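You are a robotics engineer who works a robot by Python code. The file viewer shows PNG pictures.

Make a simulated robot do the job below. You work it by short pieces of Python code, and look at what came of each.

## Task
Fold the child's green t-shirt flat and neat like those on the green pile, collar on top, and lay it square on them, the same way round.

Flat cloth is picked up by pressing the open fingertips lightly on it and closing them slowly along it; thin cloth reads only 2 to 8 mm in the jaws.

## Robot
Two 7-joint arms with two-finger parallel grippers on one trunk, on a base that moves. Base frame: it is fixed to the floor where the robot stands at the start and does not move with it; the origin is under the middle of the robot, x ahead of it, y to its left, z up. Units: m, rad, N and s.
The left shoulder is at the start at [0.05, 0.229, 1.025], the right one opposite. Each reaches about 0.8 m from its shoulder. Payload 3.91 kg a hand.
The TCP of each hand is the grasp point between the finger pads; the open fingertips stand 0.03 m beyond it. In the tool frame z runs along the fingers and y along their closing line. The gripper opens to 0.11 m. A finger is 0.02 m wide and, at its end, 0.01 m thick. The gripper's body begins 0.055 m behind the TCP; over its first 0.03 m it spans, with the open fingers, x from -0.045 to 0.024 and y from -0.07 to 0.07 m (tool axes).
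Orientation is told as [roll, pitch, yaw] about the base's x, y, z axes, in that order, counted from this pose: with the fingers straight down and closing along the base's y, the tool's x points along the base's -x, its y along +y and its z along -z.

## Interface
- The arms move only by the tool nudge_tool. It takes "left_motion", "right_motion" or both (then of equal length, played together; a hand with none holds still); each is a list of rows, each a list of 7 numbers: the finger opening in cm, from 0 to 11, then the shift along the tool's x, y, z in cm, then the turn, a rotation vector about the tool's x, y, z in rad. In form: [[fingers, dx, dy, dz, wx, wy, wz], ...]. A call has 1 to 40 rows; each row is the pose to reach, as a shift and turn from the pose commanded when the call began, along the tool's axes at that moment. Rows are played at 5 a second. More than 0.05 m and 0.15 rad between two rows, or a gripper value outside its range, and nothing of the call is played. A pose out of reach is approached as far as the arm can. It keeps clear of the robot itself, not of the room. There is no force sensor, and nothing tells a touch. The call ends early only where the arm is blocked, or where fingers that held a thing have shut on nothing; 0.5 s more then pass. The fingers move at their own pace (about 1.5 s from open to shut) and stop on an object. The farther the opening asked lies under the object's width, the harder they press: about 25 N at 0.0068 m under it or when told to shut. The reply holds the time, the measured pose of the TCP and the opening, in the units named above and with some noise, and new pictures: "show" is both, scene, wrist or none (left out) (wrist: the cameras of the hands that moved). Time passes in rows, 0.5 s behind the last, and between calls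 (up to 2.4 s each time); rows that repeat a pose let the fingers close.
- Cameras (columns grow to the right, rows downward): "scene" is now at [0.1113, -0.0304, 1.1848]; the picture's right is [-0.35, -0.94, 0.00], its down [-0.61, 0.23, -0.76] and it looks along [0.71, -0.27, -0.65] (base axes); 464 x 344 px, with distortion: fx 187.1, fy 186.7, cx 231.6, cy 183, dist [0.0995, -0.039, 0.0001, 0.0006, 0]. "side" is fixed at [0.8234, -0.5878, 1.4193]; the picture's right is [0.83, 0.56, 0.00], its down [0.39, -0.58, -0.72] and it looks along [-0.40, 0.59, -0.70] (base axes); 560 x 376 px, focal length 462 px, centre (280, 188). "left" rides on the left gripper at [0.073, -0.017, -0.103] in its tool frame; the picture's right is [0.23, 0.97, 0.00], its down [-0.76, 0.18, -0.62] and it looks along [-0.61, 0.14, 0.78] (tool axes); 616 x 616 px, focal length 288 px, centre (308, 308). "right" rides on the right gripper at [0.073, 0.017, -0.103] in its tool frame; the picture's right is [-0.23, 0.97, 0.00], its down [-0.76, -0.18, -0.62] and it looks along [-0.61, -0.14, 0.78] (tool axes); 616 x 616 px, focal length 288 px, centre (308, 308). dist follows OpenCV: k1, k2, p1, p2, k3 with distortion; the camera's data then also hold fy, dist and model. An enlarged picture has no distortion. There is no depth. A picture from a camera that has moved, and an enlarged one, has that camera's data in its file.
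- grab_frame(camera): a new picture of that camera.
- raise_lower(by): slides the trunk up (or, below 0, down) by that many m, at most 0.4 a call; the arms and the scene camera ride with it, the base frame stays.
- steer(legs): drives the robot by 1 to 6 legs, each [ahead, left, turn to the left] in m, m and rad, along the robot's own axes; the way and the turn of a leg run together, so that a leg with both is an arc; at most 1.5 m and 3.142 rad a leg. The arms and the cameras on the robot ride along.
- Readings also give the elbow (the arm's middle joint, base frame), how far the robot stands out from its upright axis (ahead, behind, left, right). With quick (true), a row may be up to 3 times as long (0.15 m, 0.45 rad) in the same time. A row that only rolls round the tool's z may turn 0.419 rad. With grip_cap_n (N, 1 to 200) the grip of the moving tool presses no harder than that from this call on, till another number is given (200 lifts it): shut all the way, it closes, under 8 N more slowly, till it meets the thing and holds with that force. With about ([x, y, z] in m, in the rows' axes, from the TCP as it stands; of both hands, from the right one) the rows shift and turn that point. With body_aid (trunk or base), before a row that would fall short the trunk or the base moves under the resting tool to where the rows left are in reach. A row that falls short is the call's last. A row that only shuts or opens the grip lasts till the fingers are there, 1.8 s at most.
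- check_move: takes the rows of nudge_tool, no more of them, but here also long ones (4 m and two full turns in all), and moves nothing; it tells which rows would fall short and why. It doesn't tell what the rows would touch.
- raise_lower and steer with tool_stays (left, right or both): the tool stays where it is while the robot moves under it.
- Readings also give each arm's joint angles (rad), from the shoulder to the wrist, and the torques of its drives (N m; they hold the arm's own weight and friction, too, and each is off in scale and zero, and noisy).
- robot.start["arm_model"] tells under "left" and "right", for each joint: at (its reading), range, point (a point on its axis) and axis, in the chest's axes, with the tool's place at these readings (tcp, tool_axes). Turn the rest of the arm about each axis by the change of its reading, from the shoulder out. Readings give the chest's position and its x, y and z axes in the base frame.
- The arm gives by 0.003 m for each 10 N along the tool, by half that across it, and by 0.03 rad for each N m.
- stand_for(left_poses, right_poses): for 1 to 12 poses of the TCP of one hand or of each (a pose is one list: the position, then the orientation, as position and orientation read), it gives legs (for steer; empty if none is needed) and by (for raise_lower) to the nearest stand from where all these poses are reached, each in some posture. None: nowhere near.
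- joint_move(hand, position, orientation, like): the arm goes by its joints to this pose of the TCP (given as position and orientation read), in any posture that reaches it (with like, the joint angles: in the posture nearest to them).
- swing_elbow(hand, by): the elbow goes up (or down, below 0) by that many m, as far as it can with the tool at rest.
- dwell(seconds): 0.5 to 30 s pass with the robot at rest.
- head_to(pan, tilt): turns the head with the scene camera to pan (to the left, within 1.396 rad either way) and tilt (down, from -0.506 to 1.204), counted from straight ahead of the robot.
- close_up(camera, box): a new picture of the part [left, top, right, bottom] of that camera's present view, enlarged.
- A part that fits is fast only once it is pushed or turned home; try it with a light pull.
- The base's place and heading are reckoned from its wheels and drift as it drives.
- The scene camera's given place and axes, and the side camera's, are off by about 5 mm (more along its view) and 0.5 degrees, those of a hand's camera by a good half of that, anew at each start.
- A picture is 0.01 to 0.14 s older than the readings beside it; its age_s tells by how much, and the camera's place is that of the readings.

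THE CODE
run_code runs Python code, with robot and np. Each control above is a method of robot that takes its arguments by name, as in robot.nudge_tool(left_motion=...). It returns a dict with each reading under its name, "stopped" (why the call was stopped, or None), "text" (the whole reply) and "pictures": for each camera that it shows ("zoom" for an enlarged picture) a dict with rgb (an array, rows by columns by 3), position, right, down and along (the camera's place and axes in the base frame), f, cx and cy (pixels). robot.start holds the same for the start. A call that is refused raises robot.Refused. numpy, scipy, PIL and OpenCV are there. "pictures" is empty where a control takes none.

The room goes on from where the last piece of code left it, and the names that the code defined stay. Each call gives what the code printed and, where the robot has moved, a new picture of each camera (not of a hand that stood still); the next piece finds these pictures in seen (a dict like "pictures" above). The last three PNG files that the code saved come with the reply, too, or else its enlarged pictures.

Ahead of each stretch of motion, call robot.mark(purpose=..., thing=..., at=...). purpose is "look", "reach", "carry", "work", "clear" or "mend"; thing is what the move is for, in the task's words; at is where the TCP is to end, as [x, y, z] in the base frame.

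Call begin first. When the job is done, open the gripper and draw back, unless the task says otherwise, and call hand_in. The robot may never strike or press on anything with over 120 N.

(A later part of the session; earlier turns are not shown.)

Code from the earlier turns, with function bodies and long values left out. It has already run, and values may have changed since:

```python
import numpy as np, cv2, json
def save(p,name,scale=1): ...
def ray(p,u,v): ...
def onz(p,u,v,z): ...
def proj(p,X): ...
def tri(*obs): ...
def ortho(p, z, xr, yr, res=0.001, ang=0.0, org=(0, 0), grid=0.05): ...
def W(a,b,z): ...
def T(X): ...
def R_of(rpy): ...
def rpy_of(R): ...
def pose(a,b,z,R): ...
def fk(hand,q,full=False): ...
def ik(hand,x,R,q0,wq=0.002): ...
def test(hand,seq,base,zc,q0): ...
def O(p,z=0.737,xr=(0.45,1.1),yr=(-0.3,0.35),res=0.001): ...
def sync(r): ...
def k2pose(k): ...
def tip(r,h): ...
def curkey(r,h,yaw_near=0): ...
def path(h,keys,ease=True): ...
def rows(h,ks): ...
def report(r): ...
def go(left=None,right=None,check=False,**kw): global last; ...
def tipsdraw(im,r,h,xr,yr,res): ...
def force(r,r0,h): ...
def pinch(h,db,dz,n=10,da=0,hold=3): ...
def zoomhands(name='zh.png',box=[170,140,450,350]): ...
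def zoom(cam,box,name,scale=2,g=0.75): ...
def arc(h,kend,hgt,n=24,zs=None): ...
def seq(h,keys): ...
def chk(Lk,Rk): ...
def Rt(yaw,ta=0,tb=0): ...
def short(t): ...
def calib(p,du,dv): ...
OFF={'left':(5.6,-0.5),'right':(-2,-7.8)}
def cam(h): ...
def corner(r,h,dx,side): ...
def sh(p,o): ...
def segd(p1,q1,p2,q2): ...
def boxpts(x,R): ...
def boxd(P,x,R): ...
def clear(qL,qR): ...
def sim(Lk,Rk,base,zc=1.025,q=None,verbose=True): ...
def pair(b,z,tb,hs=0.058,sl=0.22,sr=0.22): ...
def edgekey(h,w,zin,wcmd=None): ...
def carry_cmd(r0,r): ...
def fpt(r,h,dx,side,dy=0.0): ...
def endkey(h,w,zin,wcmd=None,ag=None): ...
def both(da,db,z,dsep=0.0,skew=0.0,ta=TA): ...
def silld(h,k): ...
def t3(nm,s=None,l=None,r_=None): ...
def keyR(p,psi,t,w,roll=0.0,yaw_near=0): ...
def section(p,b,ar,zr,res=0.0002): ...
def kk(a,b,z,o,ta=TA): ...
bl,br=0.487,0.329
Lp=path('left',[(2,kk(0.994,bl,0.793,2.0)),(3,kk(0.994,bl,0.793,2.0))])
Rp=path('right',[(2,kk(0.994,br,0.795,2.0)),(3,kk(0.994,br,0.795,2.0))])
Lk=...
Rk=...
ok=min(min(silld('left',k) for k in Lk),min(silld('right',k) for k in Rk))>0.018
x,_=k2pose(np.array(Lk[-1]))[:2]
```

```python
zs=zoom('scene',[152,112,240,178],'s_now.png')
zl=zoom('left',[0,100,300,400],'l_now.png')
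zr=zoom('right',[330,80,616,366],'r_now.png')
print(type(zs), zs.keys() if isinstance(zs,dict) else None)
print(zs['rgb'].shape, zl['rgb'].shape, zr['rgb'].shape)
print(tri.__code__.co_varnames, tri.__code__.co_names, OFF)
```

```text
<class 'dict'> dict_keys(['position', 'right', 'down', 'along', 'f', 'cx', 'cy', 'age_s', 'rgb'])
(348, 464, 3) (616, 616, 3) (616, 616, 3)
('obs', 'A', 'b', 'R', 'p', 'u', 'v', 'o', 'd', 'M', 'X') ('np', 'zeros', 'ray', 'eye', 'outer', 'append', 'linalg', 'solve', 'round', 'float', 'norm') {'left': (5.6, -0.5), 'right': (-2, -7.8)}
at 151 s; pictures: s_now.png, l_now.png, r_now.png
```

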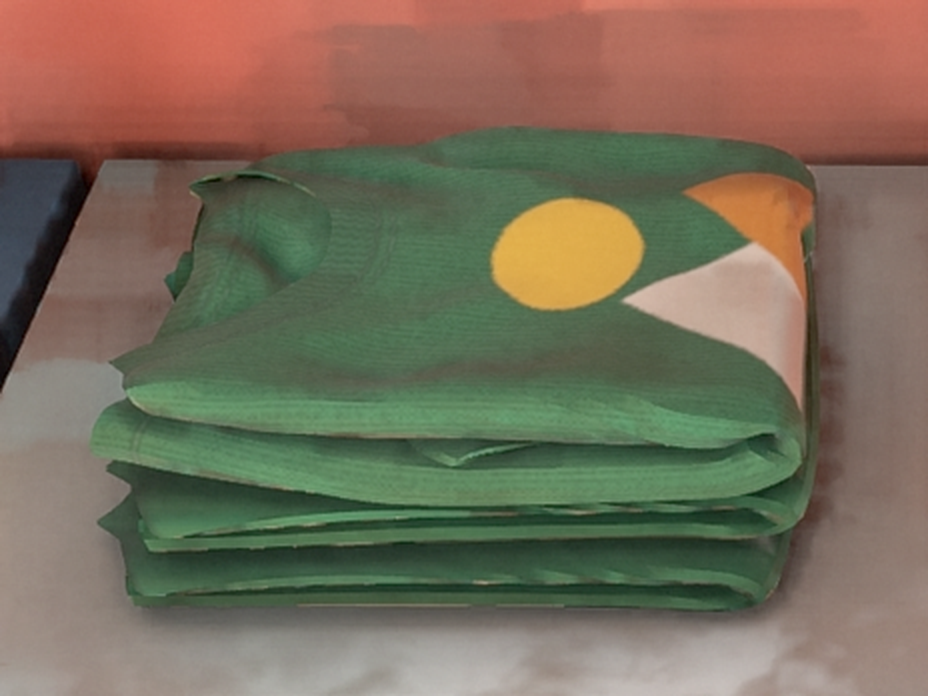

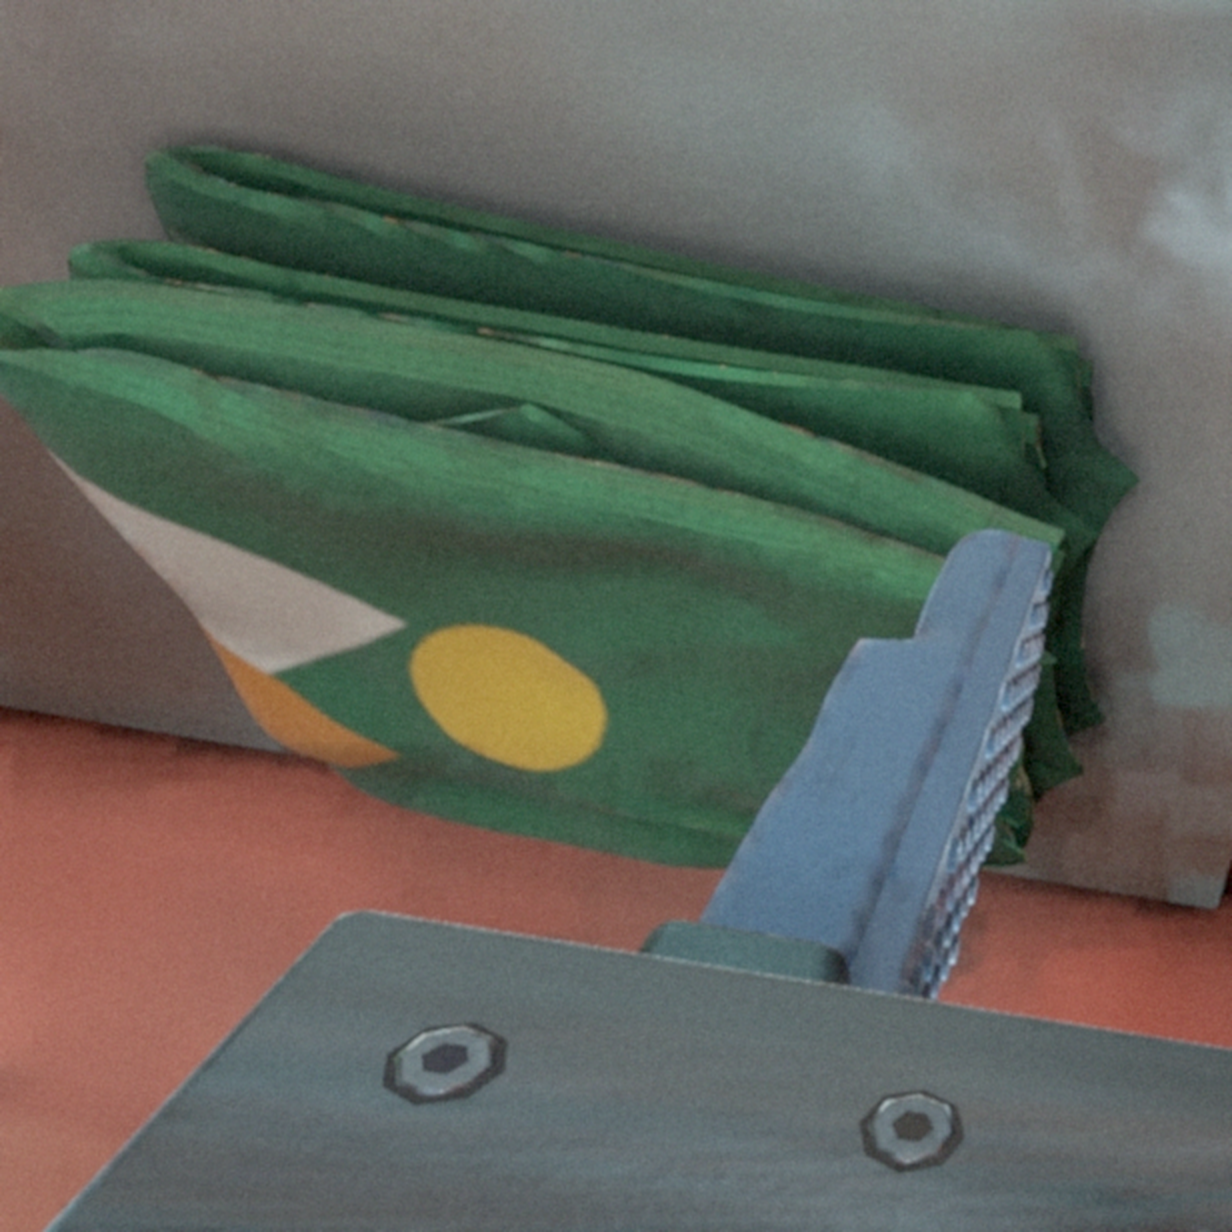

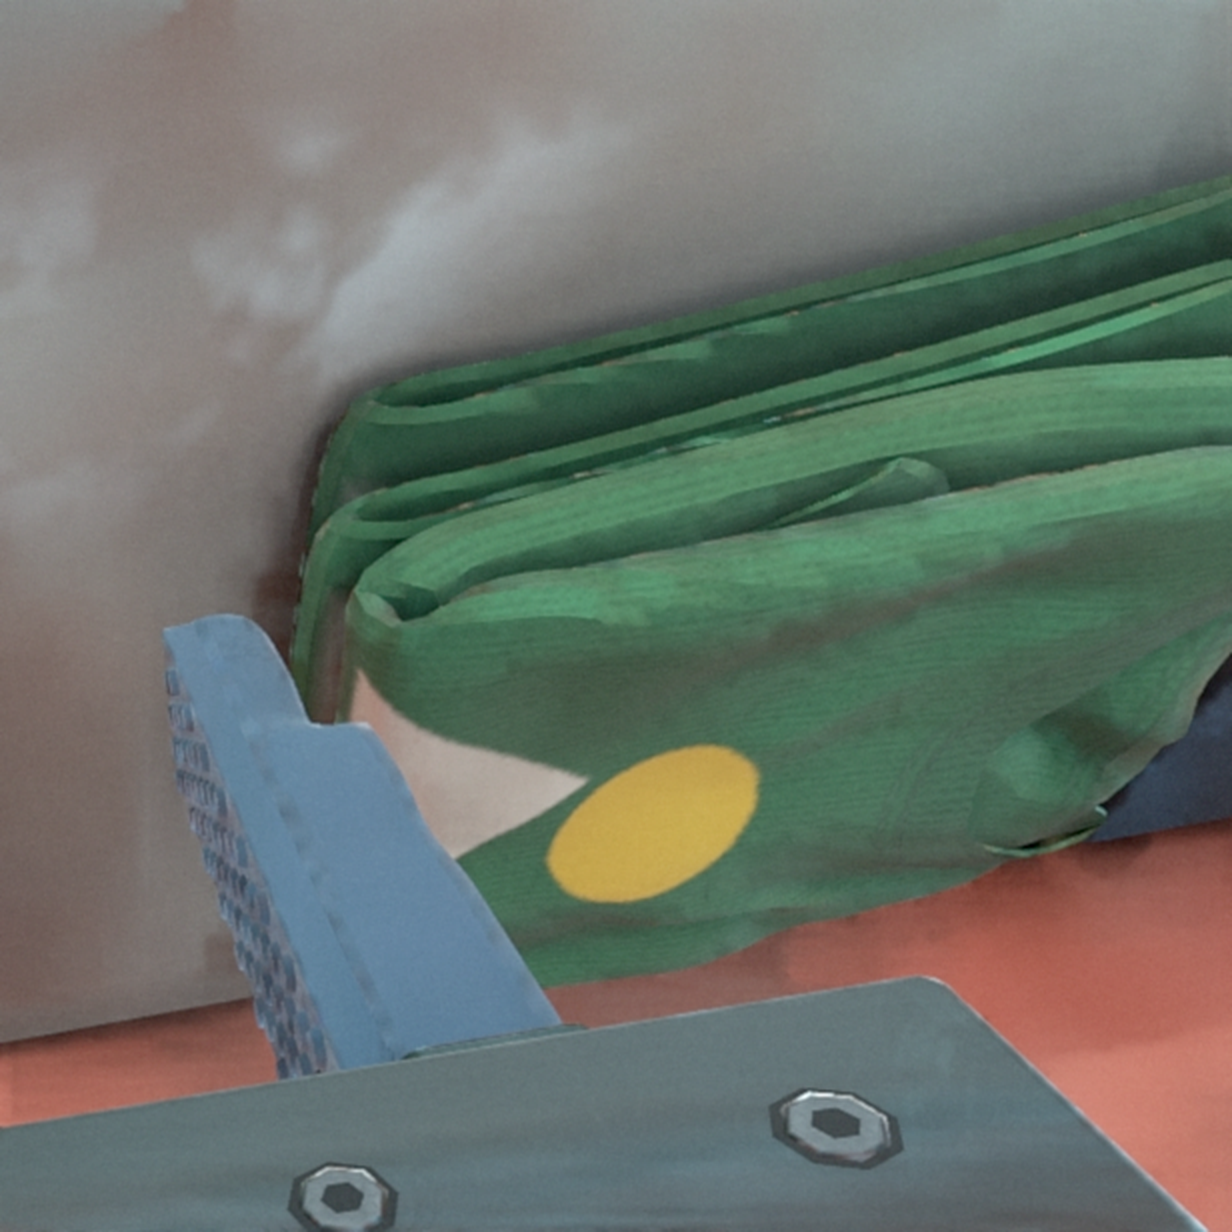

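```python
PL=cam('left'); PR=cam('right'); PS=sh(zs,W(0.004,-0.010,0))
def Lz(x,y): return (PL,0+x/1232*300,100+y/1232*300)
def Rz(x,y): return (PR,330+x/1232*286,80+y/1232*286)
def Sz(x,y): return (PS,x/2,y/2)
pts={'mtn tip':[Lz(405,625),Rz(588,779),Sz(622,300)],
'sun':[Lz(508,697),Rz(653,823),Sz(568,253)],
'orange tip':[Lz(398,757),Sz(685,192)],
'sleeve tip':[Lz(528,404),Rz(900,459),Sz(452,466)],
'far neck corner':[Lz(1026,860),Rz(1104,812),Sz(191,187)],
'far collar arch':[Rz(1025,855),Sz(250,172)],
'far hump':[Lz(690,867),Rz(690,968),Sz(510,127)],
'near fold top':[Lz(5,355),Rz(400,623),Sz(770,435)],
'hem near corner':[Lz(1063,530),Sz(95,455)],
'pile2 near corner':[Lz(1021,392),Sz(148,552)],
'pile2 fold':[Lz(75,255),Rz(330,520),Sz(800,525)],
}
for n,o in pts.items():
    X,res=tri(*o)[:2]
    print(n,np.round(T(X),3),res)
```

```text
mtn tip [0.914 0.354 0.804] [0.0003, 0.0055, 0.0055]
sun [0.933 0.373 0.806] [0.0005, 0.0054, 0.0049]
orange tip [0.959 0.339 0.811] [0.0035, 0.0035]
sleeve tip [0.846 0.399 0.792] [0.0013, 0.0049, 0.0039]
far neck corner [0.987 0.508 0.795] [0.0004, 0.0048, 0.0051]
far collar arch [0.987 0.486 0.802] [0.0064, 0.0064]
far hump [1.01  0.403 0.807] [0.0014, 0.0075, 0.0071]
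near fold top [0.85  0.304 0.803] [0.0012, 0.0053, 0.0059]
hem near corner [0.857 0.51  0.781] [0.0006, 0.0006]
pile2 near corner [0.839 0.496 0.759] [0.0007, 0.0007]
pile2 fold [0.85  0.298 0.77 ] [0.0014, 0.0051, 0.0061]
at 151 s; pictures: none, as the robot has not moved
```

Request:
hand_in()

```text
Handed in.
```

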